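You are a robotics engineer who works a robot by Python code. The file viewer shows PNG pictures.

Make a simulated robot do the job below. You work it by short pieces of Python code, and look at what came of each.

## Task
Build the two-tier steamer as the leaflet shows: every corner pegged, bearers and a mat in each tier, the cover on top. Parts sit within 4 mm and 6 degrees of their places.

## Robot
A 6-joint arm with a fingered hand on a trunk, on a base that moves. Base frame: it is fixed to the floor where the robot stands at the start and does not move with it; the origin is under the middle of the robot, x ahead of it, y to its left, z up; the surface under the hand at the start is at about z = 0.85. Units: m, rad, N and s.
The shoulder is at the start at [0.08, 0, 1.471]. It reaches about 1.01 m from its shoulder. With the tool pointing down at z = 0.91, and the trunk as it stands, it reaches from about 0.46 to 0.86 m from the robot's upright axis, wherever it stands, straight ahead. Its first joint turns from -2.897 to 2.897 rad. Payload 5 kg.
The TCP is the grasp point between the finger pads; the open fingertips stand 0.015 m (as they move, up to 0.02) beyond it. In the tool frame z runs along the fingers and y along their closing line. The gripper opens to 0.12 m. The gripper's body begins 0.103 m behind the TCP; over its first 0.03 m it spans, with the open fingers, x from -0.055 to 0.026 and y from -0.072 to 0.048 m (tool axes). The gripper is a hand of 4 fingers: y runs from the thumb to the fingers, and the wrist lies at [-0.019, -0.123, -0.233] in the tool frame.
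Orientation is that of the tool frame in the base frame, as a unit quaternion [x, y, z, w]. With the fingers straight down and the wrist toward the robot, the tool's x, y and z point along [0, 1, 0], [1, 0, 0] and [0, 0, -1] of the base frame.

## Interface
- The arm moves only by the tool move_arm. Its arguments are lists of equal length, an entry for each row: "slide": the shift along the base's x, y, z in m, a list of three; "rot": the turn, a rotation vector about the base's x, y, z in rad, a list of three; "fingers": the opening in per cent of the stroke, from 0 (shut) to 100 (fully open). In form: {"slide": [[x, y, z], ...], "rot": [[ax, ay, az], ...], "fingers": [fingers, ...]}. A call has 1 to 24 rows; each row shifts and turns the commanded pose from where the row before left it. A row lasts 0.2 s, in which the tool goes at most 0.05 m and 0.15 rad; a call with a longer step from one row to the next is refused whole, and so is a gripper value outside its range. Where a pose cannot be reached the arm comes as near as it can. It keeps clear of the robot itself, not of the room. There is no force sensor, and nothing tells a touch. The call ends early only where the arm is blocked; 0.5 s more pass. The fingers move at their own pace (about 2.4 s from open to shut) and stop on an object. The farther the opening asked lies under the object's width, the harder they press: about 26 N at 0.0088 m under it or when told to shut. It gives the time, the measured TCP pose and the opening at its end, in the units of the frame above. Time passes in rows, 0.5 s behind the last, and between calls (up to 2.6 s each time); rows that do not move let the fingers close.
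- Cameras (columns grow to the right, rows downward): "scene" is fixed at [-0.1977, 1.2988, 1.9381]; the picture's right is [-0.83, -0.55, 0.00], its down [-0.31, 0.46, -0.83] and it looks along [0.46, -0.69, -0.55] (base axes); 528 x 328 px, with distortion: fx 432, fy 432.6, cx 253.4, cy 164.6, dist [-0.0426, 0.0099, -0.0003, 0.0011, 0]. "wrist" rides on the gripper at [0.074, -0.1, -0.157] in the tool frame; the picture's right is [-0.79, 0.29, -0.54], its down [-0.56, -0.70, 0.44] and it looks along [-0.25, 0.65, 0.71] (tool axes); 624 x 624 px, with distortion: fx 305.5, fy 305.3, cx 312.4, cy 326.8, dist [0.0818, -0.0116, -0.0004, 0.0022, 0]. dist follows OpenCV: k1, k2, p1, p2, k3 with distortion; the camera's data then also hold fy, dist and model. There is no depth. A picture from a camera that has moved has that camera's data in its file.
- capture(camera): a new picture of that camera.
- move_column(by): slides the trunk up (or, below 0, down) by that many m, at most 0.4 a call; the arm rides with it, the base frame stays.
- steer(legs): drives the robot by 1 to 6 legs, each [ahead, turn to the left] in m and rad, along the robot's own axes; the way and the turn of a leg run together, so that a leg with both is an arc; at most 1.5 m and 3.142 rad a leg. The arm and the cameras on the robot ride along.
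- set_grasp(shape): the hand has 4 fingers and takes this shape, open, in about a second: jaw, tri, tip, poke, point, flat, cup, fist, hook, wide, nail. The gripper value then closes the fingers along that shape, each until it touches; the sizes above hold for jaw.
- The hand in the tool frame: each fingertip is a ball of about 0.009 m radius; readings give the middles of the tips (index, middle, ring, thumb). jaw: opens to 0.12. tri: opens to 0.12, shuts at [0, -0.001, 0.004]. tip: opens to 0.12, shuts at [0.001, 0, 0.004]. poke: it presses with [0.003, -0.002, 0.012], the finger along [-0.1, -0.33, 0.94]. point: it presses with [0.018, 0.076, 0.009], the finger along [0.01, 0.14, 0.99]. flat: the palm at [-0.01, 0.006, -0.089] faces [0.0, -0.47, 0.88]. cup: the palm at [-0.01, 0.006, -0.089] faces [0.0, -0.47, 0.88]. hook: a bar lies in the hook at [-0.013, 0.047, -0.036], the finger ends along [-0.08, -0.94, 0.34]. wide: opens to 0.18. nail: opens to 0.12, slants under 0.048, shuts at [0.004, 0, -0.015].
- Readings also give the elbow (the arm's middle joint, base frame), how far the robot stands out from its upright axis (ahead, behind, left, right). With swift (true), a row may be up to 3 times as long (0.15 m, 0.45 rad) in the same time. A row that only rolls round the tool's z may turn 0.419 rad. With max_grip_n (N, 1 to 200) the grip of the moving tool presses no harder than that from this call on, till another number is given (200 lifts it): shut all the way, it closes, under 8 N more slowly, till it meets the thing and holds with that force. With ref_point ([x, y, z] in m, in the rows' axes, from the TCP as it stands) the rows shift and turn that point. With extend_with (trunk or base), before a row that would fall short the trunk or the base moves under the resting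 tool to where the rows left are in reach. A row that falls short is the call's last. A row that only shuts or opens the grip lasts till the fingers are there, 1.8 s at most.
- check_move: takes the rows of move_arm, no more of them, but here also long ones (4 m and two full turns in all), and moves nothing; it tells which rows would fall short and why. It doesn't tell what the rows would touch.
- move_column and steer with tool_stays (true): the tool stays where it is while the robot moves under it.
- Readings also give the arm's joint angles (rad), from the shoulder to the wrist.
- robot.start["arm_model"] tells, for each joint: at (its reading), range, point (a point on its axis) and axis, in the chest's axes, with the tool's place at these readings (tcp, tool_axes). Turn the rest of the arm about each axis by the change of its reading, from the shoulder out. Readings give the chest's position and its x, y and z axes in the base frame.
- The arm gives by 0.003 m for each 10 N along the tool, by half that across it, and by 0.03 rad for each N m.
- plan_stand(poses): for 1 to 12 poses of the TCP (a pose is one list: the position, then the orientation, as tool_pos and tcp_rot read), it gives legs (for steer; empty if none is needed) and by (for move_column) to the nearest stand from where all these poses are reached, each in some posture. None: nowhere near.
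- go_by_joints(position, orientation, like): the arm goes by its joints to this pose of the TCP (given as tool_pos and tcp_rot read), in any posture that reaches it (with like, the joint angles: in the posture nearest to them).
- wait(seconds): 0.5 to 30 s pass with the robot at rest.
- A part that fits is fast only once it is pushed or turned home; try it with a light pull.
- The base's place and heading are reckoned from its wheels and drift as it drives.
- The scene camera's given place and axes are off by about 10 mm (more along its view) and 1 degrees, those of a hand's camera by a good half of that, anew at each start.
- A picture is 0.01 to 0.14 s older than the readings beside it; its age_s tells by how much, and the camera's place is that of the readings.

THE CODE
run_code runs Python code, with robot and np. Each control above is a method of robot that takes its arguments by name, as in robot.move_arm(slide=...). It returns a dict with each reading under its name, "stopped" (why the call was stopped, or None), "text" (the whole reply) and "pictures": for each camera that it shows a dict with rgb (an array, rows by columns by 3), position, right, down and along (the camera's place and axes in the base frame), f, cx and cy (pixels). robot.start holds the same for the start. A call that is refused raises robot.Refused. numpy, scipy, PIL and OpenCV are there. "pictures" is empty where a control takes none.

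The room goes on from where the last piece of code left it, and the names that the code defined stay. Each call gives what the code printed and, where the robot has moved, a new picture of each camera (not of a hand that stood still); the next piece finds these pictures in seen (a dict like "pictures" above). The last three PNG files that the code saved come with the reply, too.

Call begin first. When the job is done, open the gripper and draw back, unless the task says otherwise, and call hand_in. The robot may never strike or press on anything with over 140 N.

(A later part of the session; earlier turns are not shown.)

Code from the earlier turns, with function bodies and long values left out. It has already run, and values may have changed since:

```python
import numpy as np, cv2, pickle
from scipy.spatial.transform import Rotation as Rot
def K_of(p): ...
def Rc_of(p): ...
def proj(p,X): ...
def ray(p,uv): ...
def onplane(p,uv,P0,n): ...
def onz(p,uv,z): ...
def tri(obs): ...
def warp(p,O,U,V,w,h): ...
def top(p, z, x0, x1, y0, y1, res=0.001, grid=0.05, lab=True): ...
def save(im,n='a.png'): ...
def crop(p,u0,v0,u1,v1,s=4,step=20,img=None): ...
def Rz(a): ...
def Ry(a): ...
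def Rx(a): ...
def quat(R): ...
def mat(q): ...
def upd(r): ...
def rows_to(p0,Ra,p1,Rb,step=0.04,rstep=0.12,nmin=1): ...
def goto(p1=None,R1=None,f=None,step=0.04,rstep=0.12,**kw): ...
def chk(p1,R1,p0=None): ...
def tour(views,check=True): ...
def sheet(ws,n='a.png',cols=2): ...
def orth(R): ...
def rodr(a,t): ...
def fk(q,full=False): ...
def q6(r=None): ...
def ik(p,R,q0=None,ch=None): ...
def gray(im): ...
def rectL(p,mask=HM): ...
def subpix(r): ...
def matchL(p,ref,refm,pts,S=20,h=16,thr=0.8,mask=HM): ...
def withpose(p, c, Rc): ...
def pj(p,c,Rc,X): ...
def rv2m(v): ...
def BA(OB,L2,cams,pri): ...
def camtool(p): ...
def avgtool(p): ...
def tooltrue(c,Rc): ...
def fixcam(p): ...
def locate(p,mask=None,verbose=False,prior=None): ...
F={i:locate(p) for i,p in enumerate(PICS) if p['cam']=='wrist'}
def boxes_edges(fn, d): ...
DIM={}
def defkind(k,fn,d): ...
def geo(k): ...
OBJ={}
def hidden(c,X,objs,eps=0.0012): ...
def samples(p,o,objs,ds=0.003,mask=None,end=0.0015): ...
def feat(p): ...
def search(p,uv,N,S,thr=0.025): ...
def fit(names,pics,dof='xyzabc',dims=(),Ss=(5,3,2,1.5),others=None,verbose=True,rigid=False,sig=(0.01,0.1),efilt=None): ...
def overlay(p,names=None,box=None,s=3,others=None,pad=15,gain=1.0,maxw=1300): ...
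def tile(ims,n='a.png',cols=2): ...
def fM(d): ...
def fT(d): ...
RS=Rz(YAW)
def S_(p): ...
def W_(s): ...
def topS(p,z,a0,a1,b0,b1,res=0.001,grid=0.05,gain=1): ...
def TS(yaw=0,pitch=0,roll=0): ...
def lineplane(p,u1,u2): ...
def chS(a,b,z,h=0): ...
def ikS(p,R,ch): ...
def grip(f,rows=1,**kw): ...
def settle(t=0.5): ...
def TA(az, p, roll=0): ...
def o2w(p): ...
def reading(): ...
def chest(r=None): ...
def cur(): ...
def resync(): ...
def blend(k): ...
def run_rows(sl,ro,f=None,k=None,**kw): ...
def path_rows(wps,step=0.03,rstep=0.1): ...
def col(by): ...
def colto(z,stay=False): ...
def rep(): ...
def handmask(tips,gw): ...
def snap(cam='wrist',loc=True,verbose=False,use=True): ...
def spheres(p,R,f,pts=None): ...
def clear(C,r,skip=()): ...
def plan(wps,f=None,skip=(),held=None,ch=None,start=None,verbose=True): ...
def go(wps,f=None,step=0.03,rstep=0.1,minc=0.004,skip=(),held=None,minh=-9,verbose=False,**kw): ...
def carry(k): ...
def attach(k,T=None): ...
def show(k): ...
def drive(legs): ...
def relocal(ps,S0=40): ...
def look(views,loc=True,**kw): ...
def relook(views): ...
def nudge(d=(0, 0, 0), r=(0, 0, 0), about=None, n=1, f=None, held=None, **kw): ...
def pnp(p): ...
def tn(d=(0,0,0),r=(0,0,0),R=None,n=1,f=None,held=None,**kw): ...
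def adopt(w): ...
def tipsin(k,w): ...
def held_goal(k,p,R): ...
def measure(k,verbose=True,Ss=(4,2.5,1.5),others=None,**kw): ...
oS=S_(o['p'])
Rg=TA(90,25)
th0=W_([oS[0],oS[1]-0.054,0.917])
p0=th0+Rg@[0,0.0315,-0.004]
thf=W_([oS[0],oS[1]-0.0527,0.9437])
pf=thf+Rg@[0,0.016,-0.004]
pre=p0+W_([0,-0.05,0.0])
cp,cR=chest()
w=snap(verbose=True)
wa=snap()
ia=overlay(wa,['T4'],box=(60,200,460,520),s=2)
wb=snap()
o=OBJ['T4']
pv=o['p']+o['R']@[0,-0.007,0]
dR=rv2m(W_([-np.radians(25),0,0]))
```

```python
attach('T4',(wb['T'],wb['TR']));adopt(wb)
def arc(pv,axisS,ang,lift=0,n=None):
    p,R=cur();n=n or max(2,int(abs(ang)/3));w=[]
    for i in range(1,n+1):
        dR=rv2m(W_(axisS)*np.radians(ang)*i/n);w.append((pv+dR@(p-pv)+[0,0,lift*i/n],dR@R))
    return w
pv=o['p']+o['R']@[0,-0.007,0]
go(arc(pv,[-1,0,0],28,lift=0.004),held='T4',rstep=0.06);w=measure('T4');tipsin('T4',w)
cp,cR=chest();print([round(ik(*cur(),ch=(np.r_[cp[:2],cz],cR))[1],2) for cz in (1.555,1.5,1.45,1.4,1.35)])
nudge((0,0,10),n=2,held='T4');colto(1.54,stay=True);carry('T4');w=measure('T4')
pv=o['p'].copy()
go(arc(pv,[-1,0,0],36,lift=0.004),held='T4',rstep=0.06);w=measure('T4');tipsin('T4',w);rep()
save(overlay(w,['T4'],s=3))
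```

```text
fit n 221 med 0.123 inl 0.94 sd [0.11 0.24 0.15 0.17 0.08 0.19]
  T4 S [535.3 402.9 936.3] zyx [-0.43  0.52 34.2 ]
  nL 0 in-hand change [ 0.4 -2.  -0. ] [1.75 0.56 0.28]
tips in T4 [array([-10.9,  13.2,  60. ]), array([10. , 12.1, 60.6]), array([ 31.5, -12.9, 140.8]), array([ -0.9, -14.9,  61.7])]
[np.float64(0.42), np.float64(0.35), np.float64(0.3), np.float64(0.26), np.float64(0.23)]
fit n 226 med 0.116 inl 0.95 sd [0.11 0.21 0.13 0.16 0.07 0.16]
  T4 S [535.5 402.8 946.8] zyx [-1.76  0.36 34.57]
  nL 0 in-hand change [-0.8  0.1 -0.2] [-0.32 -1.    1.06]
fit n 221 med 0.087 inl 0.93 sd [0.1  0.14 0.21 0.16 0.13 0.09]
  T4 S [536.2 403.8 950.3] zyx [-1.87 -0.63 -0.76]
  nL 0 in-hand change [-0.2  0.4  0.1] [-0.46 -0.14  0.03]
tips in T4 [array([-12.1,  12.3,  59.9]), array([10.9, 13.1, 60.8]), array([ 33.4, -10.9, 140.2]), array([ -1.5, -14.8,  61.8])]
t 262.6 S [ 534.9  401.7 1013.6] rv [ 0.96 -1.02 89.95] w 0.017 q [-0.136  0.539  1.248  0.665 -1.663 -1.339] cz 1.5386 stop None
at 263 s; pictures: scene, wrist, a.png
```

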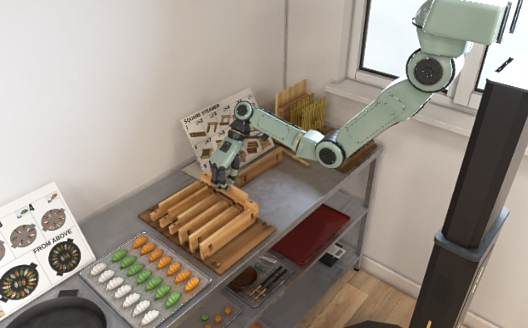

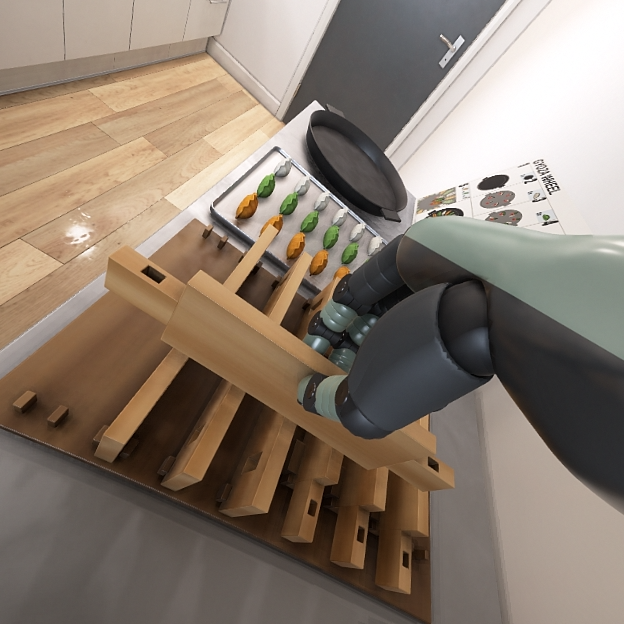

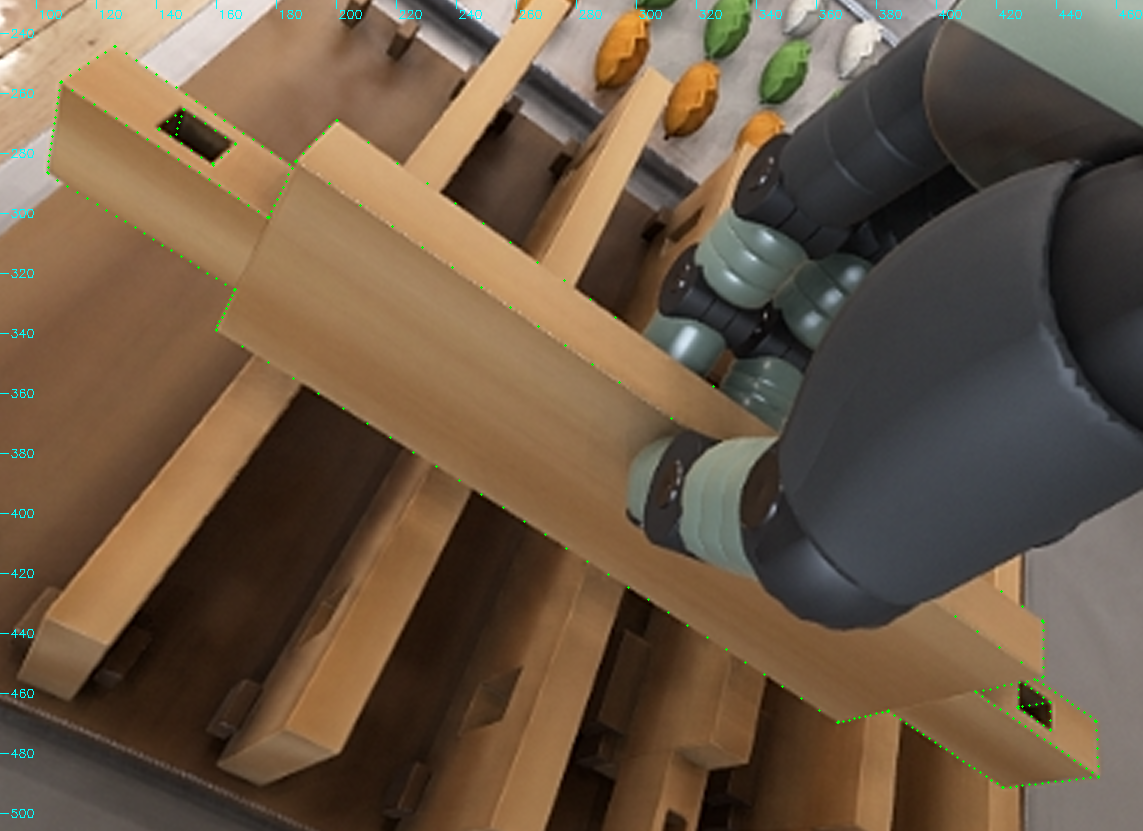

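```python
colto(1.558,stay=True)
def BR(yaw): return RS@Rz(yaw)
wp=[held_goal('T4',W_([0.52,0.32,0.945]),BR(-15)),held_goal('T4',W_([0.49,0.18,0.935]),BR(-70)),held_goal('T4',W_([0.47,0.16,0.89]),BR(-100)),held_goal('T4',W_([0.46,0.18,0.88]),BR(-140)),held_goal('T4',W_([0.475,0.203,0.865]),BR(-180))]
go(wp,held='T4',step=0.015,rstep=0.07,verbose=True,minh=0.005)
w=measure('T4');rep()
fit('M1',[w],dof='xyc',Ss=(3,2,1.5))
save(overlay(w,['T4','M1'],s=3))
```

```text
plan [ 519.  317. 1008.] marg 0.37 dq 0.05 clear 67 ('M3', 0) held 15 M2
  plan [487. 179. 998.] marg 0.39 dq 0.06 clear 68 ('M3', 0) held 12 M2
  plan [467. 161. 953.] marg 0.71 dq 0.10 clear 90 ('table', 9) held 28 M2
  plan [458. 183. 943.] marg 0.63 dq 0.12 clear 80 ('table', 9) held 31 table
  plan [475. 206. 928.] marg 0.24 dq 0.09 clear 65 ('table', 9) held 16 table
fit n 221 med 0.123 inl 0.85 sd [0.08 0.14 0.22 0.19 0.12 0.08]
  T4 S [475.5 202.9 865.9] zyx [-178.41    0.76   -0.89]
  nL 23 in-hand change [ 1.4 -0.6  0.1] [ 0.49  1.15 -1.23]
t 274.4 S [475.1 204.9 928.9] rv [ -1.08  -1.44 -87.91] w 0.016 q [-0.284  0.281  1.356 -0.668 -1.766  1.717] cz 1.5551 stop None
fit n 197 med 0.2 inl 0.68 sd [0.07 0.16 0.04]
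  M1 S [643.3  98.3 850. ] zyx [90.1  -0.02 -0.37]
at 274 s; pictures: scene, wrist, a.png
```

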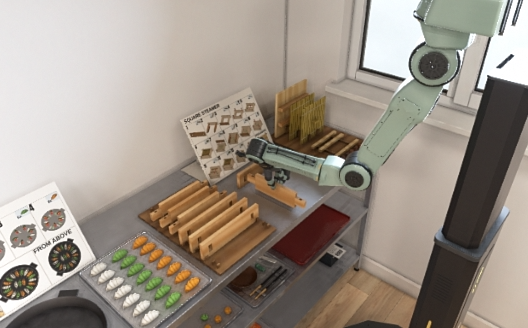

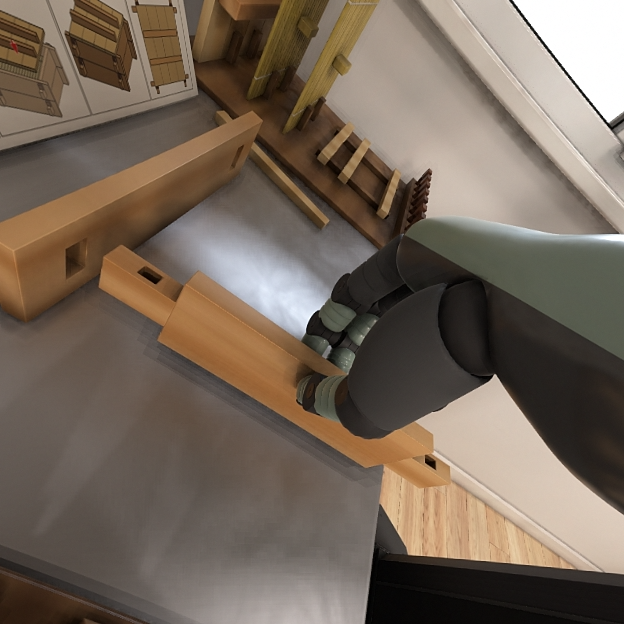

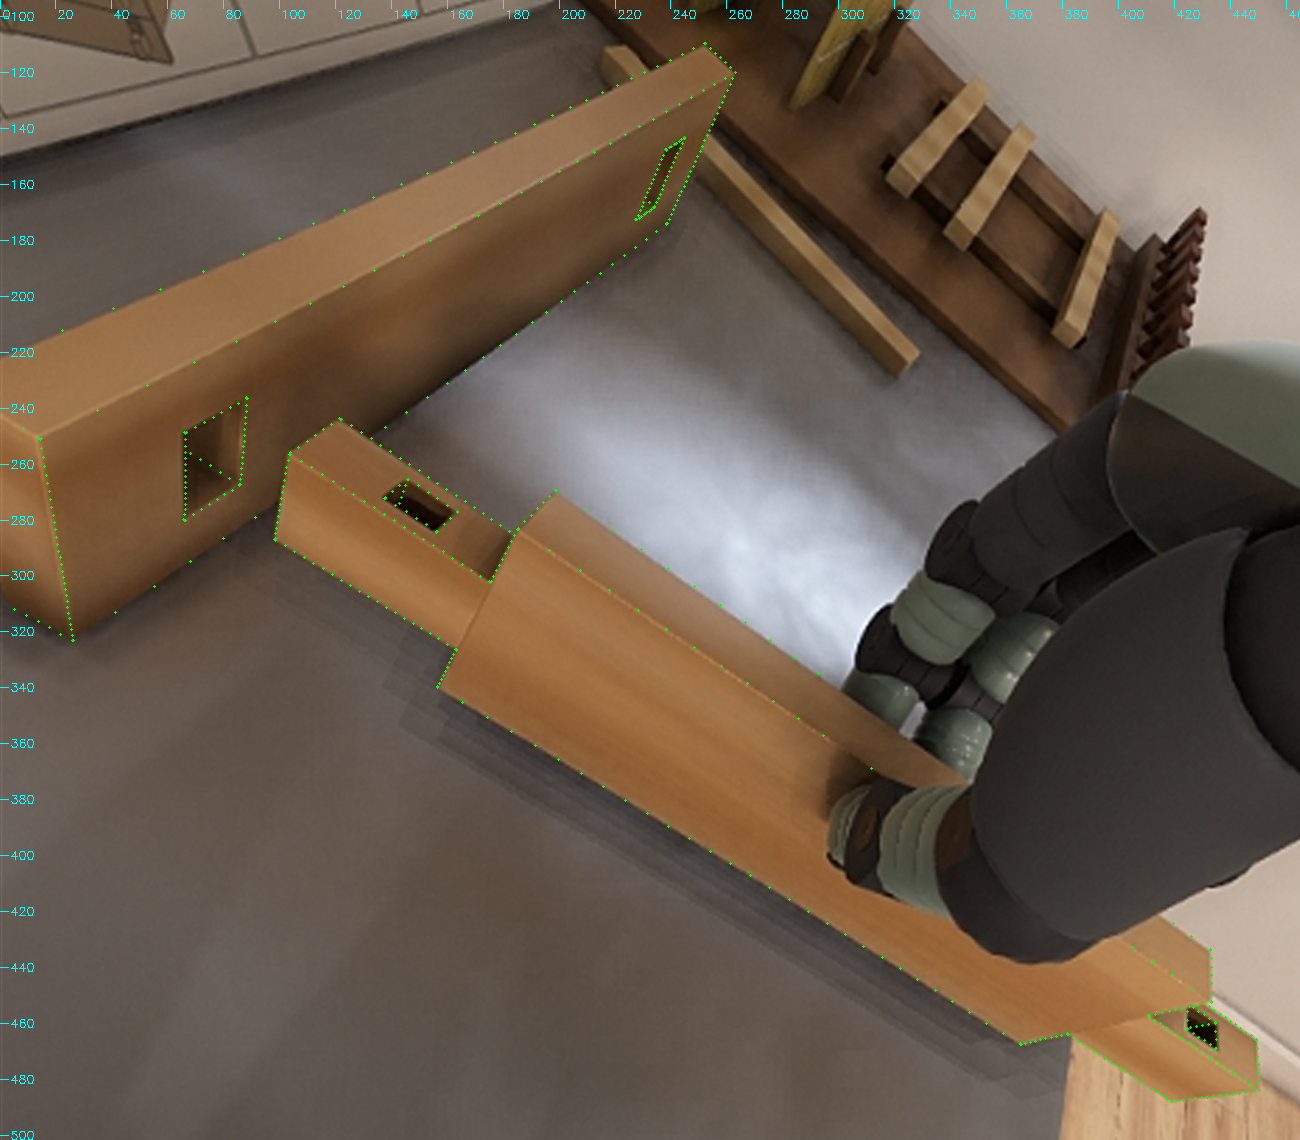

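```python
def upright(k):
    o=OBJ[k];x=o['R'][:,0];o['R']=Rz(np.degrees(np.arctan2(x[1],x[0])))
upright('M1')
fit('M1',[F[i] for i in (14,15,16,17,18,19,22,23,25,45,46,47)]+[w],dof='xyzc',Ss=(2,1.5),others=['T4'])
ZT=0.8492
def slot(km,side,depth,dz=0,yawoff=0,lat=0):
    # pose of a tenon board whose +a tip is `depth` past the near face of mortise board km; side=+1 left, -1 right
    m=OBJ[km];ex=m['R'][:,0].copy();ex[2]=0;ex/=np.linalg.norm(ex)
    if S_(ex)[1]<0:ex=-ex
    ea=np.cross(ex,[0,0,1]);tip=m['p']+m['R']@[0,0,0.035]+ex*(side*0.105+lat)+ea*(depth-0.007);tip[2]+=dz-0.035
    d=Rz(yawoff)@ea;R=np.c_[-side*d,np.cross([0,0,1],-side*d),[0,0,1]]
    return tip-d*0.14,R
def relT(k,km,side):
    m=OBJ[km];o=OBJ[k];s=1 if S_(m['R'][:,0])[1]>0 else -1;Rm=np.c_[-s*m['R'][:,1],s*m['R'][:,0],m['R'][:,2]]
    org=m['p']+Rm@[-0.007,side*0.105,0.035];tip=o['p']+o['R']@[-side*0.14,0,0.035];Ro=o['R']@Rz(180 if side>0 else 0)
    e=(tip-org)@Rm*1e3;an=Rot.from_matrix(Rm.T@Ro).as_euler('ZYX',degrees=True)
    print('  tip depth %.2f lat %.2f z %.2f | yaw %.2f pitch %.2f roll %.2f'%(*e,*an));return e,an
go([held_goal('T4',*slot('M1',1,-0.008,dz=0.004))],held='T4',step=0.006,k=0);w=measure('T4');fit('M1',[w],dof='xyzc',Ss=(2,1.5));relT('T4','M1',1)
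go([held_goal('T4',*slot('M1',1,-0.006,dz=0.0))],held='T4',step=0.002,k=0);w=measure('T4');fit('M1',[w],dof='xyzc',Ss=(2,1.5));relT('T4','M1',1)
save(overlay(w,['T4','M1'],box=(0,200,220,360),s=6))
```

```text
fit n 2132 med 0.233 inl 0.76 sd [0.05 0.05 0.1  0.02]
  M1 S [643.4  98.  848.3] zyx [90.01  0.    0.  ]
fit n 220 med 0.158 inl 0.89 sd [0.09 0.15 0.21 0.22 0.13 0.08]
  T4 S [489.  202.7 852. ] zyx [179.85   0.03   0.13]
  nL 21 in-hand change [-0.1  0.2  0.4] [-0.15 -0.16  0.09]
fit n 223 med 0.185 inl 0.88 sd [0.16 0.28 0.42 0.04]
  M1 S [643.8  96.9 847.9] zyx [89.96  0.    0.  ]
  tip depth -7.97 lat 0.55 z 4.17 | yaw -0.11 pitch -0.03 roll -0.13
fit n 221 med 0.153 inl 0.84 sd [0.09 0.15 0.23 0.21 0.13 0.09]
  T4 S [490.5 202.4 848.5] zyx [179.82  -0.1    0.27]
  nL 21 in-hand change [-0.2  0.1  0. ] [-0.15 -0.21  0.03]
fit n 220 med 0.187 inl 0.85 sd [0.16 0.29 0.42 0.04]
  M1 S [643.8  96.9 847.7] zyx [89.94  0.    0.  ]
  tip depth -6.31 lat 0.19 z 0.54 | yaw -0.12 pitch 0.10 roll -0.27
at 277 s; pictures: scene, wrist, a.png
```

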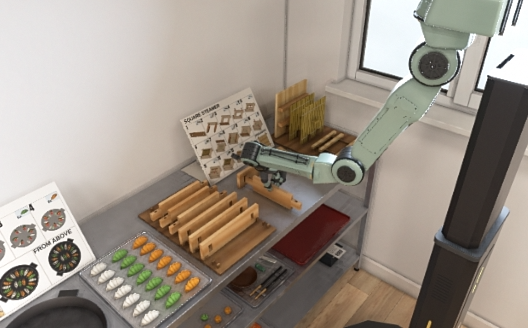

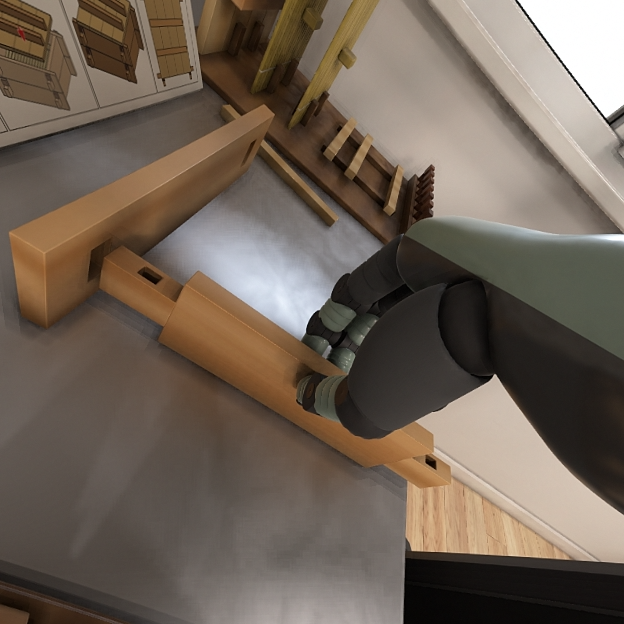

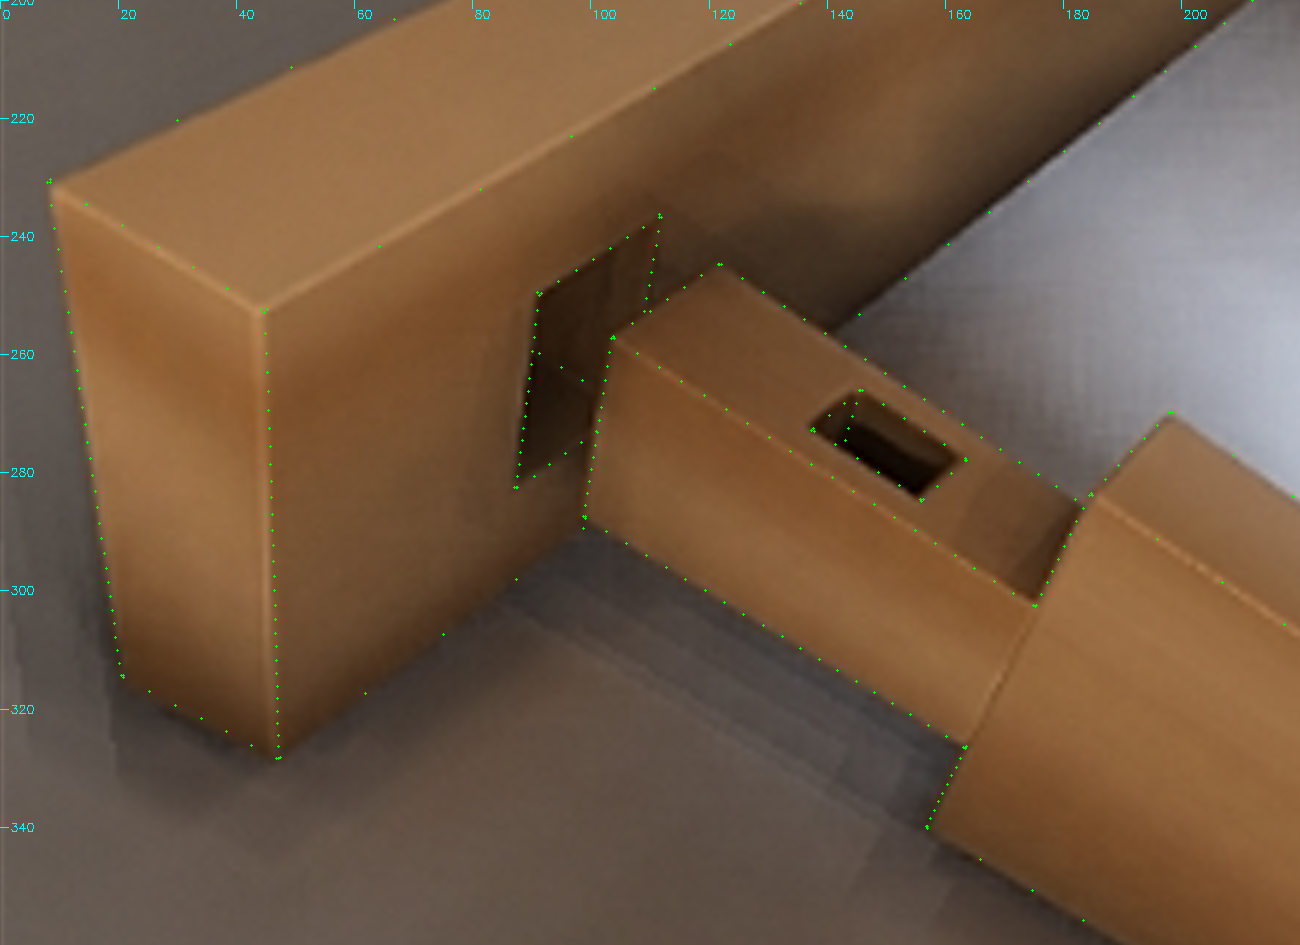

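```python
src=open('lib4.py').read()
src=src.replace("P=np.pad(occ,1);E=[]","P=np.pad(occ,1);E=[];NN=[]")
src=src.replace("e[1,a]=i;E.append(e)","""e[1,a]=i;E.append(e)
                            nn=np.zeros((2,3))
                            if sum(prev)==1:
                                jj,kk=divmod(int(np.argmax(prev)),2);nn[0,b]=1-2*jj;nn[1,c]=1-2*kk
                            NN.append(nn)""")
src=src.replace("    return get\n","    get.NN=np.array(NN)\n    return get\n")
src=src.replace("def feat(p):","""def bevel(p,o,ei,tt):
    E=geo(o['k'])[0];NN=KIND[o['k']].NN[ei];X=E[ei,0]*(1-tt[:,None])+E[ei,1]*tt[:,None];v=(p['position']-o['p'])@o['R']-X
    c1=(v*NN[:,0]).sum(1);c2=(v*NN[:,1]).sum(1);h=np.maximum(np.hypot(c1,c2),1e-9);crease=(c1>0)&(c2>0)
    m=np.where(crease[:,None],(NN[:,0]+NN[:,1])*0.7071,(np.abs(c2)[:,None]*NN[:,0]+np.abs(c1)[:,None]*NN[:,1])/h[:,None])
    return m-NN[:,0]-NN[:,1],crease|(np.abs(NN).sum((1,2))==0)
BEV={'r':0.001,'wc':0.5}
def feat(p):""")
src=src.replace("if ok.any():M.append((p,Rc_of(p).T,k,ei[ok],tt[ok,None],(uv+off[:,None]*N)[ok],N[ok],np.sqrt(np.minimum(b[ok],0.15)/0.15)))",
"""if near is not None:
                    E_=geo(OBJ[k]['k'])[0];X_=(E_[ei,0]*(1-tt[:,None])+E_[ei,1]*tt[:,None])@OBJ[k]['R'].T+OBJ[k]['p'];wn=np.where(np.linalg.norm(X_-near[0],axis=1)<near[1],1,near[2])
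                else: wn=np.ones(len(ei))
                bv,cr=bevel(p,OBJ[k],ei,tt)
                if ok.any():M.append((p,Rc_of(p).T,k,ei[ok],tt[ok,None],(uv+off[:,None]*N)[ok],N[ok],(np.sqrt(np.minimum(b,0.15)/0.15)*np.where(cr,BEV['wc'],1)*wn)[ok],bv[ok]))""")
src=src.replace("efilt=None):","efilt=None,near=None):")
src=src.replace("G[k][ei,0]*(1-t)+G[k][ei,1]*t)-u)*N).sum(1) for p,Rc,k,ei,t,u,N,w in M]","G[k][ei,0]*(1-t)+G[k][ei,1]*t+DIM[OBJ[k]['k']].get('r',BEV['r'])*bv@OBJ[k]['R'].T)-u)*N).sum(1) for p,Rc,k,ei,t,u,N,w,bv in M]")
src=src.replace("KIND={};DIM={}\n","").replace("OBJ={}\n","")
i0=src.index("def show(k):");i1=src.index("def overlay");src=src[:i0]+src[i1:]
open('lib4b.py','w').write(src);exec(src)
defkind('M',fM,DIM['M']);dT=dict(DIM['T']);defkind('T',fT,dT)
DIM['M']['r']=0.001;DIM['T']['r']=0.001
pm=[F[i] for i in (14,15,16,17,18,19,22,23,25,45,46,47)]+[w]
fit('M1',pm,dof='xyzc',dims=[('M',k) for k in 'r a b z0 z1'.split()],Ss=(2,1.5,1.2),others=[])
fit('M1',pm,dof='xyzc',dims=[('M',k) for k in 'r a b z0 z1 L H T'.split()],Ss=(1.2,1.2),others=[])
import copy
keep=copy.deepcopy(OBJ['T4']);
fit(['T1','T2','T3'],[F[i] for i in (25,26,27,28,29,30,31,32,100,101)],dof='xyzc',dims=[('T',k) for k in 'r z0 z1 h0 h1 hw'.split()],Ss=(2,1.5,1.2),others=['M2','M3','M4'])
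```

```text
fit n 2060 med 0.116 inl 0.98 sd [0.05 0.04 0.13 0.02]
  M1 S [643.1  98.1 849.5] zyx [89.99  0.    0.  ]
{'M.r': np.float64(1.15), 'M.a': np.float64(97.71), 'M.b': np.float64(112.37), 'M.z0': np.float64(20.56), 'M.z1': np.float64(50.06)}
fit n 2097 med 0.099 inl 0.99 sd [0.04 0.04 0.19 0.02]
  M1 S [643.1  98.  850.1] zyx [89.99  0.    0.  ]
{'M.r': np.float64(0.15), 'M.a': np.float64(97.46), 'M.b': np.float64(112.64), 'M.z0': np.float64(19.87), 'M.z1': np.float64(49.74), 'M.L': np.float64(279.63), 'M.H': np.float64(68.7), 'M.T': np.float64(13.7)}
fit n 7120 med 0.132 inl 0.93 sd [0.08 0.09 0.15 0.03]
  T1 S [615.1 477.9 859.3] zyx [90.06 -0.05 -0.23]
  T2 S [669.4 478.2 859.1] zyx [90.03 -0.05 -0.35]
  T3 S [723.5 478.2 859. ] zyx [90.   -0.06 -0.28]
{'T.r': np.float64(0.29), 'T.z0': np.float64(20.56), 'T.z1': np.float64(50.21), 'T.h0': np.float64(112.32), 'T.h1': np.float64(123.31), 'T.hw': np.float64(7.11)}
at 277 s; pictures: none, as the robot has not moved
```

```python
for k in('T1','T2','T3'): upright(k);OBJ[k]['p'][2]=0.860
DIM['T'].update(H=0.0689,z0=0.0196,z1=0.0492,l1=0.018,nz=0.009)
fit(['T1','T2','T3'],[F[i] for i in (3,25,26,27,28,29,30,31,32,100,101)],dof='xyc',dims=[('T',k) for k in 'r z0 z1 h0 h1 hw H T Lb Lt l1'.split()],Ss=(1.5,1.2),others=['M2','M3','M4'])
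for k in('M2','M3','M4'): upright(k);OBJ[k]['p'][2]=0.860
fit(['M2','M3','M4'],[F[i] for i in (25,26,29,30,31,32,100,101)],dof='xyzc',Ss=(1.5,1.2),others=['T1'])
for rep_ in range(2):
    w=measure('T4');fit('M1',[w],dof='xyzc',Ss=(2,1.5));relT('T4','M1',1)
```

```text
fit n 7619 med 0.124 inl 0.94 sd [0.05 0.07 0.02]
  T1 S [615.1 478.  860. ] zyx [90.04  0.    0.  ]
  T2 S [669.1 478.1 860. ] zyx [90.02  0.    0.  ]
  T3 S [723.2 478.2 860. ] zyx [89.99  0.    0.  ]
{'T.r': np.float64(-0.21), 'T.z0': np.float64(19.98), 'T.z1': np.float64(49.21), 'T.h0': np.float64(112.25), 'T.h1': np.float64(123.44), 'T.hw': np.float64(7.39), 'T.H': np.float64(68.88), 'T.T': np.float64(13.81), 'T.Lb': np.float64(195.2), 'T.Lt': np.float64(279.19), 'T.l1': np.float64(17.63)}
fit n 3015 med 0.153 inl 0.9 sd [0.05 0.09 0.18 0.02]
  M2 S [452.8 477.8 860.8] zyx [90.05  0.    0.  ]
  M3 S [506.8 477.8 861. ] zyx [90.03  0.    0.  ]
  M4 S [560.9 478.  860.5] zyx [90.04  0.    0.  ]
fit n 215 med 0.131 inl 0.96 sd [0.09 0.15 0.23 0.19 0.13 0.1 ]
  T4 S [490.8 203.1 849.6] zyx [179.84  -0.08  -0.11]
  nL 21 in-hand change [ 0.2 -0.6 -1.2] [ 0.39  0.03 -0.02]
fit n 216 med 0.074 inl 0.99 sd [0.12 0.23 0.29 0.04]
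  M1 S [642.8  98.5 850.7] zyx [90.04  0.    0.  ]
  tip depth -4.97 lat -0.86 z -1.26 | yaw -0.20 pitch 0.08 roll 0.11
fit n 216 med 0.124 inl 0.97 sd [0.09 0.15 0.24 0.2  0.12 0.09]
  T4 S [490.6 202.7 849.6] zyx [178.95  -0.05   0.26]
  nL 22 in-hand change [-0.2  0.5  0.3] [-0.38 -0.07  0.95]
fit n 213 med 0.075 inl 1.0 sd [0.12 0.23 0.29 0.04]
  M1 S [642.8  98.5 850.6] zyx [90.04  0.    0.  ]
  tip depth -5.19 lat -3.21 z -1.19 | yaw -1.10 pitch 0.05 roll -0.26
at 278 s; pictures: scene, wrist
```

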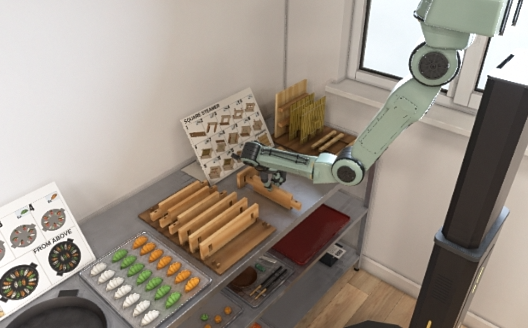

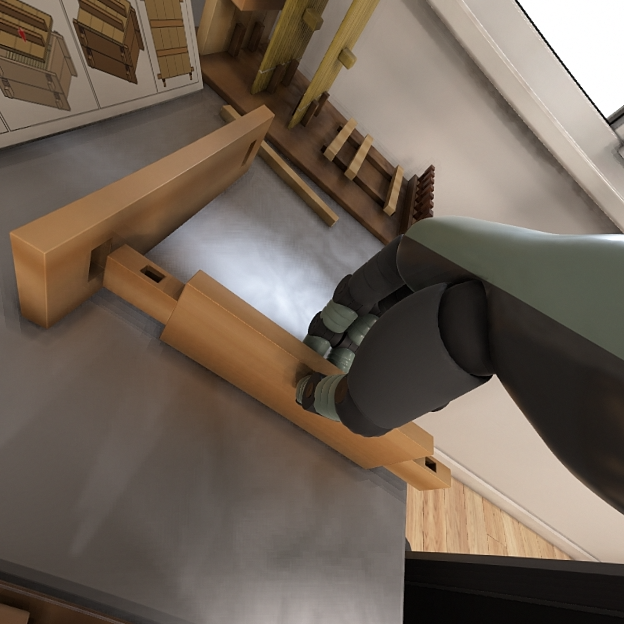

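```python
def watch(k,n,dt=0.5):
    out=[]
    for i in range(n):
        settle(dt);w=snap(loc=False);o=OBJ[k];o['p']=w['T']+w['TR']@o['hp'];o['R']=w['TR']@o['hR'];fit(k,[w],Ss=(4,2,1.5),verbose=False,others=[]);attach(k,(w['T'],w['TR']))
        out.append(np.r_[o['hp']*1e3,np.degrees(np.arctan2(o['hR'][1,0],abs(o['hR'][0,0]))),w['gw']*1e3])
    print(np.array(out).T.round(2))
watch('T4',8)
grip(0,2,max_grip_n=200);watch('T4',8)
grip(6,2);watch('T4',8)
```

```text
[[ 0.16  0.18  0.15  0.15  0.14  0.14  0.04  0.03]
 [ 0.74  0.71  0.68  0.69  0.69  0.7   0.67  0.68]
 [63.09 63.07 63.04 63.04 63.03 63.05 63.01 63.  ]
 [-1.61 -1.61 -1.61 -1.6  -1.61 -1.61 -1.56 -1.56]
 [15.4  15.4  15.6  15.6  15.6  15.6  15.6  15.6 ]]
[[-0.06 -0.04 -0.06 -0.06 -0.07 -0.07 -0.07  0.07]
 [ 0.71  0.69  0.72  0.72  0.73  0.75  0.74  0.77]
 [62.85 62.85 62.88 62.89 62.87 62.89 62.87 62.65]
 [-1.62 -1.62 -1.63 -1.64 -1.64 -1.65 -1.65 -1.57]
 [16.2  16.2  16.2  16.2  16.2  16.2  16.2  16.8 ]]
[[ 0.04  0.04  0.04  0.04  0.04  0.05  0.03  0.04]
 [ 0.84  0.84  0.84  0.86  0.86  0.86  0.87  0.87]
 [62.68 62.69 62.67 62.69 62.68 62.66 62.68 62.68]
 [-1.53 -1.53 -1.52 -1.53 -1.53 -1.52 -1.52 -1.52]
 [16.8  16.8  16.8  16.8  16.8  16.8  16.8  16.8 ]]
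at 292 s; pictures: scene, wrist
```

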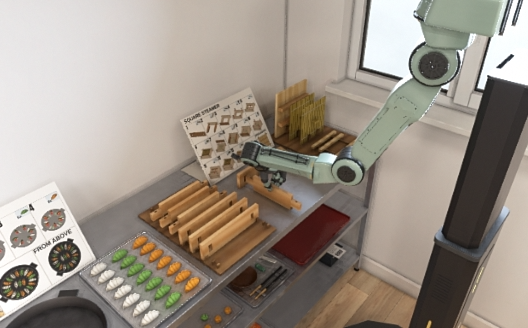

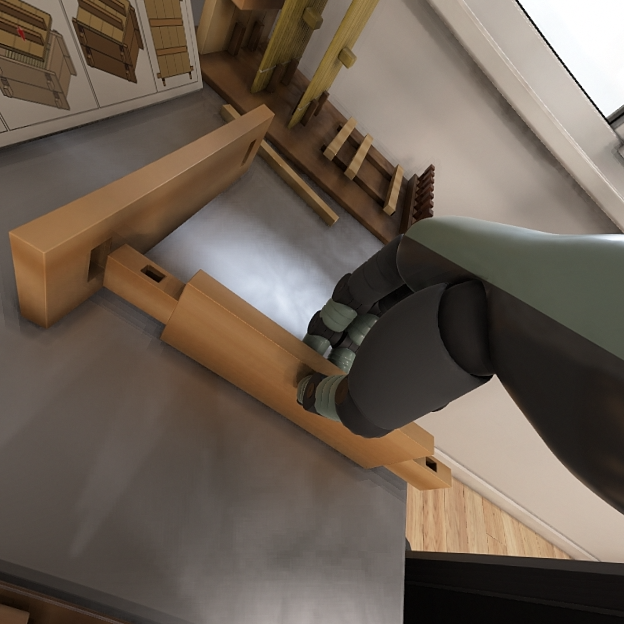

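```python
DIM['T']['r']=0.0;DIM['M']['r']=0.0
DIM['M'].update(z0=0.0195,z1=0.0499,H=0.0688);DIM['T'].update(z0=0.0198,z1=0.0492,H=0.0688)
def relT(k,km,side,pr=True):
    m=OBJ[km];o=OBJ[k];s=1 if S_(m['R'][:,0])[1]>0 else -1;Rm=np.c_[-s*m['R'][:,1],s*m['R'][:,0],m['R'][:,2]]
    org=m['p']+Rm@[-0.007,side*0.105,0.035];tip=o['p']+o['R']@[-side*0.1397,0,0.035];Ro=o['R']@Rz(180 if side>0 else 0)
    e=(tip-org)@Rm*1e3;an=Rot.from_matrix(Rm.T@Ro).as_euler('ZYX',degrees=True)
    if pr:print('  tip depth %.2f lat %.2f z %.2f | yaw %.2f pitch %.2f roll %.2f'%(*e,*an))
    return e,an
def mt(k,km,side,z0=0.85):
    w=measure(k,verbose=False);fit(km,[w],dof='xyzabc',Ss=(4,2,1.5),verbose=False);show(km);show(k);e,an=relT(k,km,side)
    sv={n:copy.deepcopy(OBJ[n]) for n in (k,km)};c=OBJ[k]['p']+OBJ[k]['R']@[-side*0.14,0,0.035]
    for n in (k,km):
        upright(n);OBJ[n]['p'][2]=z0
    fit([k,km],[w],dof='xyc',Ss=(3,2,1.2),verbose=False,near=(c,0.05,0.25));print('  on plane:',end='');e2,an2=relT(k,km,side)
    for n in sv:OBJ[n].update(sv[n])
    return w,e,an,e2
w,e,an,e2=mt('T4','M1',1)
nudge((0,0.5,0),(0,0,1.0),about=OBJ['T4']['p'],held='T4')
w,e,an,e2=mt('T4','M1',1)
```

```text
M1 S [642.9  98.3 850.3] zyx [90.03 -0.01  0.01]
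  T4 S [490.4 202.7 849.9] zyx [178.93  -0.06   0.17]
  tip depth -5.82 lat -3.10 z -0.61 | yaw -1.10 pitch 0.05 roll -0.18
  on plane:  tip depth -6.13 lat -2.67 z 0.00 | yaw -1.03 pitch 0.00 roll 0.00
  M1 S [643.   98.1 850.2] zyx [90.03  0.    0.02]
  T4 S [490.7 202.4 849.8] zyx [179.6   -0.04   0.37]
  tip depth -5.58 lat -1.45 z -0.47 | yaw -0.43 pitch 0.02 roll -0.37
  on plane:  tip depth -5.79 lat -1.09 z 0.00 | yaw -0.38 pitch 0.00 roll 0.00
at 293 s; pictures: scene, wrist
```

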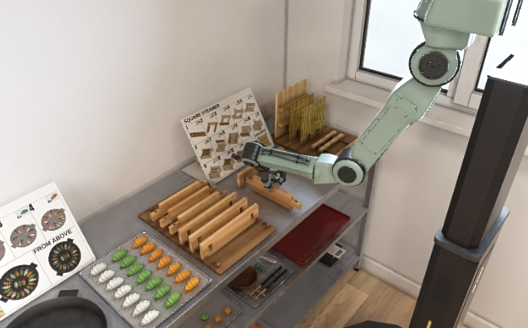

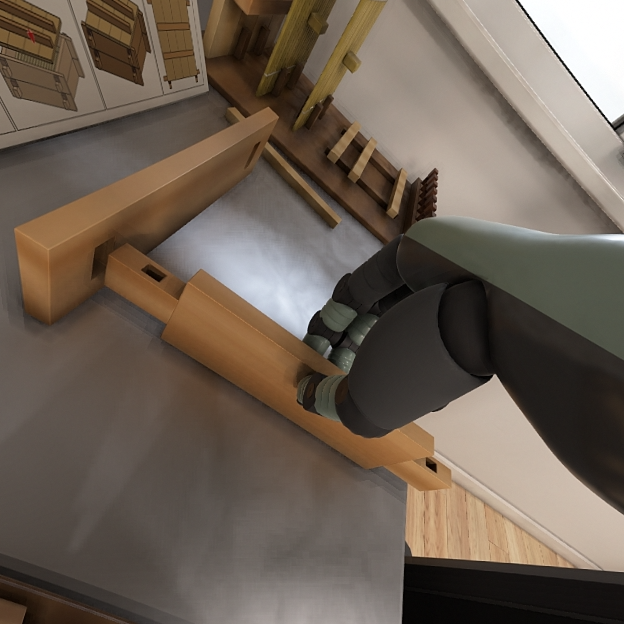

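```python
nudge((3,0,0),(0,0,0.5),about=OBJ['T4']['p'],held='T4',n=3)
w,e,an,e2=mt('T4','M1',1);rep()
save(overlay(w,['T4','M1'],box=(40,210,200,330),s=7,gain=1.5))
```

```text
M1 S [643.   98.1 850.3] zyx [90.02  0.    0.07]
  T4 S [493.4 202.4 850.1] zyx [-179.61   -0.04    0.4 ]
  tip depth -2.94 lat 0.44 z -0.25 | yaw 0.37 pitch -0.03 roll -0.40
  on plane:  tip depth -3.12 lat 0.64 z 0.00 | yaw 0.41 pitch 0.00 roll 0.00
t 294.5 S [493.  205.7 912.3] rv [ -2.19  -1.73 -88.15] w 0.0168 q [-0.281  0.346  1.204 -0.672 -1.709  1.765] cz 1.5551 stop None
at 295 s; pictures: scene, wrist, a.png
```

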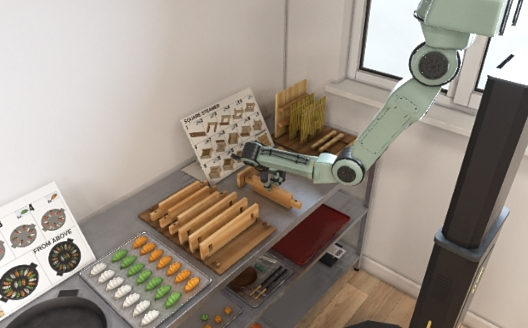

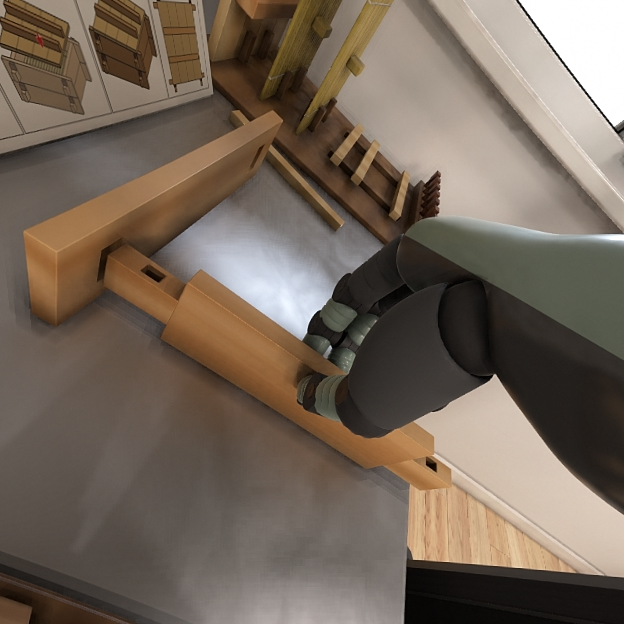

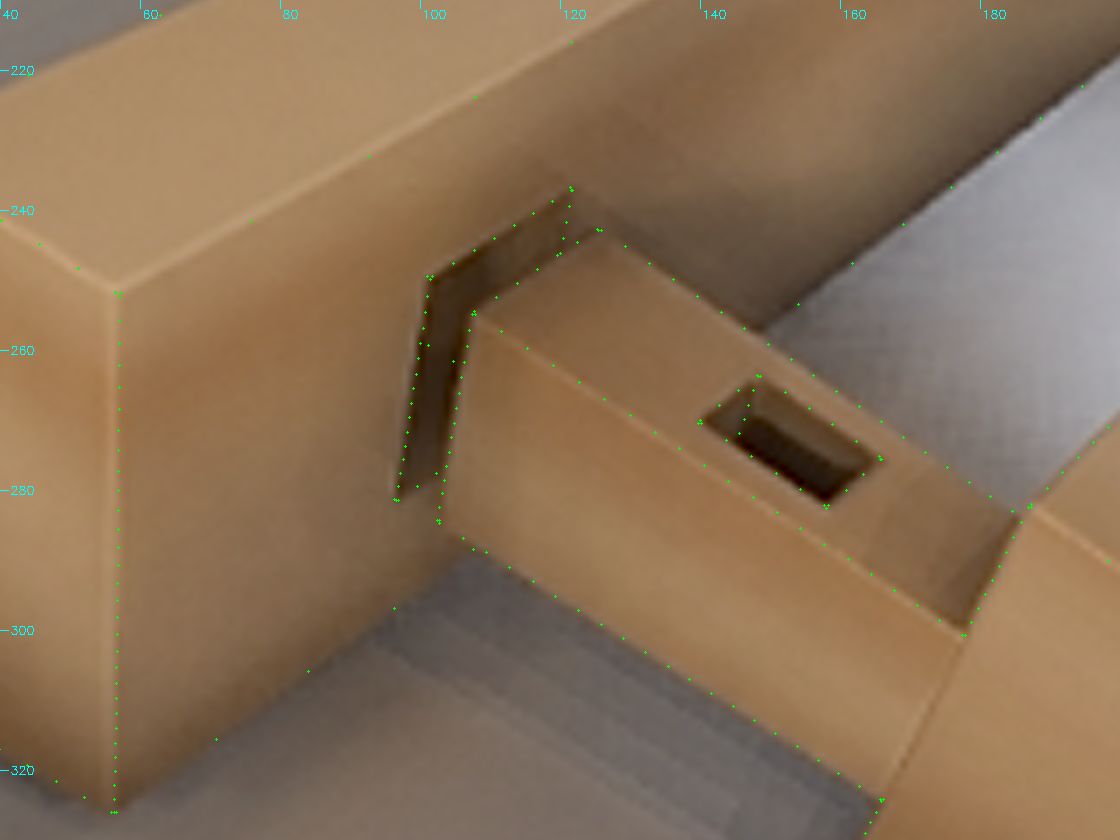

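```python
nudge((1.5,-0.5,0),held='T4',n=2)
w,e,an,e2=mt('T4','M1',1)
if abs((e[1]+e2[1])/2)<0.55:
    nudge((3.5,0,0),held='T4',n=4)
    w,e,an,e2=mt('T4','M1',1)
save(overlay(w,['T4','M1'],box=(40,210,200,330),s=7,gain=1.5))
```

```text
M1 S [642.9  98.3 850.4] zyx [90.03  0.    0.06]
  T4 S [494.6 202.5 850.3] zyx [-179.42   -0.04    0.35]
  tip depth -1.51 lat 0.82 z -0.18 | yaw 0.55 pitch -0.02 roll -0.35
  on plane:  tip depth -1.70 lat 0.95 z 0.00 | yaw 0.58 pitch 0.00 roll 0.00
at 296 s; pictures: scene, wrist, a.png
```

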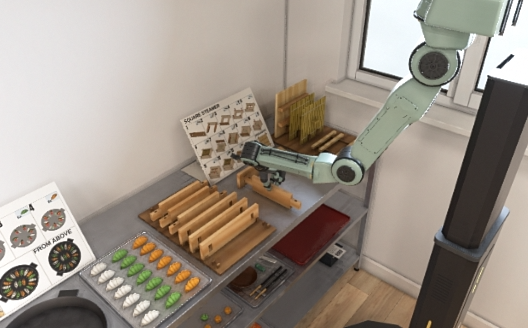

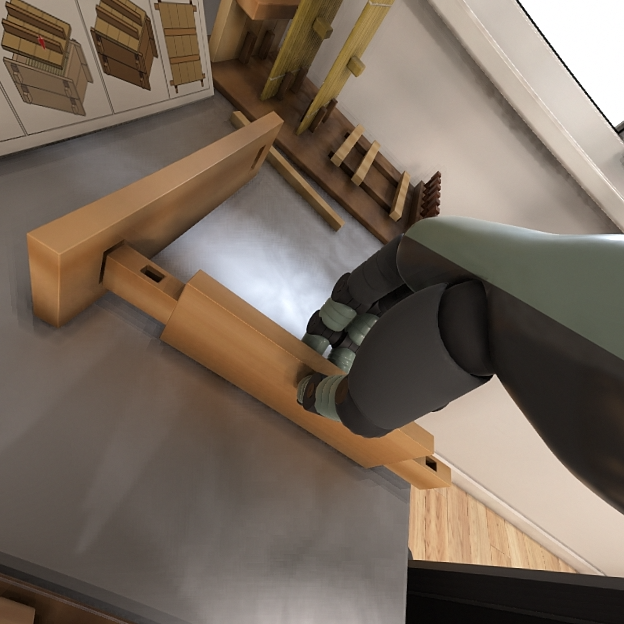

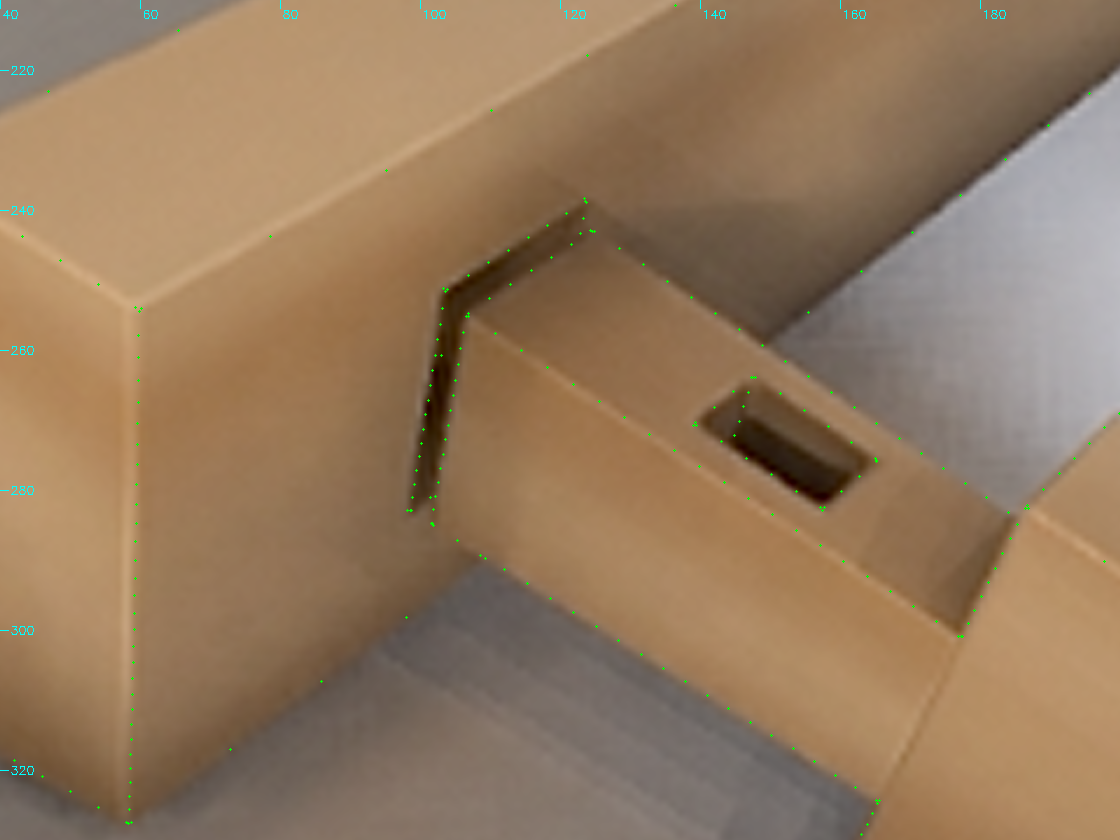

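```python
nudge((0,0,0),(0,0,-0.5),about=OBJ['T4']['p'],held='T4')
w,e,an,e2=mt('T4','M1',1)
if abs((e[1]+e2[1])/2)<0.55:
    nudge((3.5,0,0),held='T4',n=4)
    w,e,an,e2=mt('T4','M1',1)
save(overlay(w,['T4','M1'],box=(40,210,200,330),s=7,gain=1.5))
```

```text
M1 S [642.9  98.3 850.3] zyx [90.04  0.01 -0.01]
  T4 S [494.7 202.5 850.1] zyx [-179.39    0.03    0.37]
  tip depth -1.51 lat 0.92 z -0.07 | yaw 0.57 pitch -0.03 roll -0.36
  on plane:  tip depth -1.63 lat 1.00 z 0.00 | yaw 0.57 pitch 0.00 roll 0.00
at 297 s; pictures: scene, wrist, a.png
```

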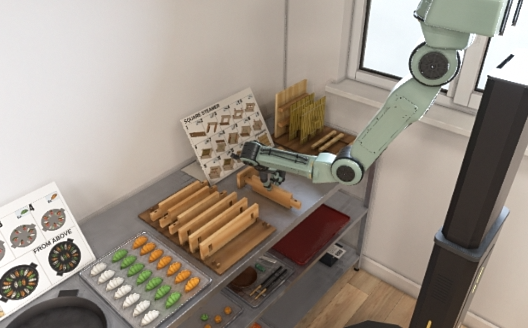

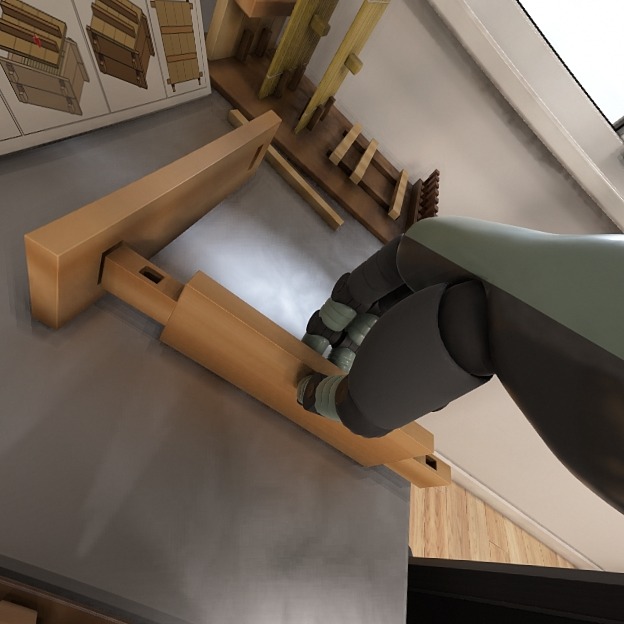

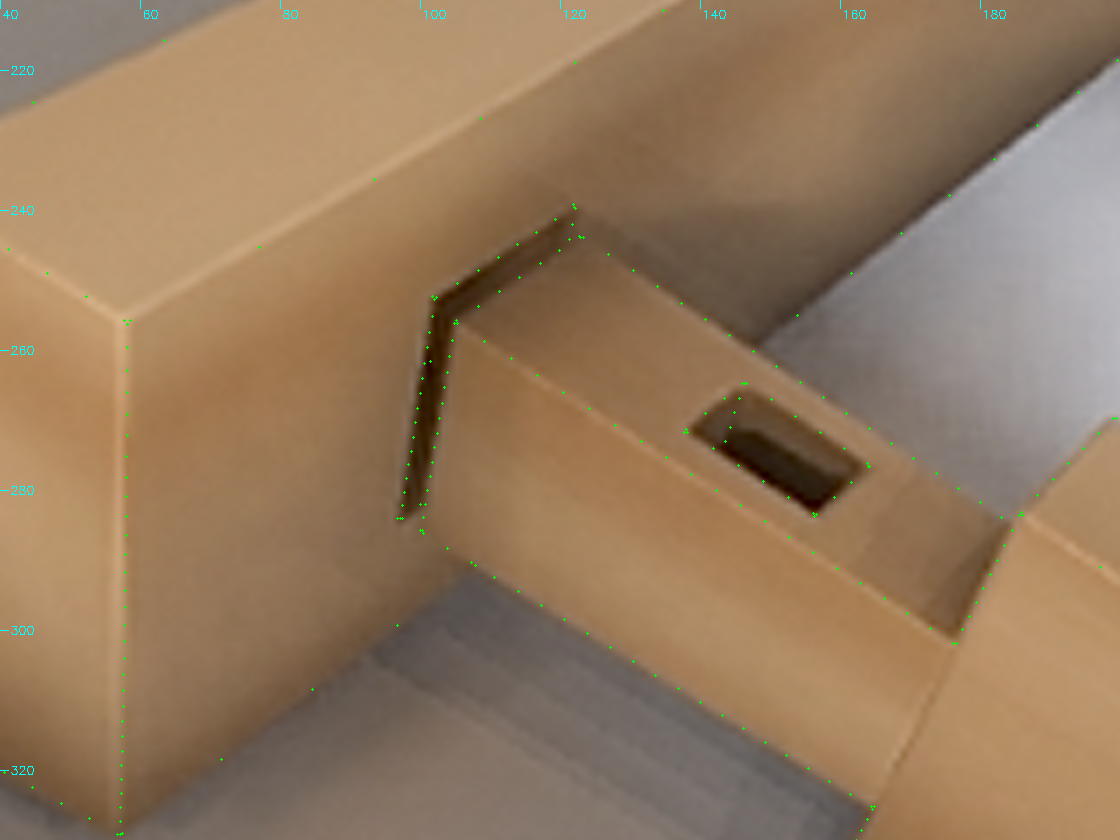

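```python
def dither(k,ax=(1,0,0),a=2.0):
    v=W_(ax)*a*1e-3;run_rows([-v/2,-v/2,0*v,v/2,v/2],np.zeros((5,3)),k=0);carry(k)
dither('T4')
w,e,an,e2=mt('T4','M1',1)
if abs((e[1]+e2[1])/2)<0.55:
    nudge((3.5,0,0),held='T4',n=4)
    w,e,an,e2=mt('T4','M1',1)
save(overlay(w,['T4','M1'],box=(40,210,200,330),s=5,gain=1.5))
```

```text
M1 S [643.   98.2 850.2] zyx [90.03 -0.01  0.02]
  T4 S [494.6 202.2 850.1] zyx [-179.46    0.01    0.38]
  tip depth -1.71 lat 0.54 z -0.19 | yaw 0.51 pitch -0.03 roll -0.39
  on plane:  tip depth -1.87 lat 0.70 z 0.00 | yaw 0.53 pitch 0.00 roll 0.00
at 298 s; pictures: scene, wrist, a.png
```

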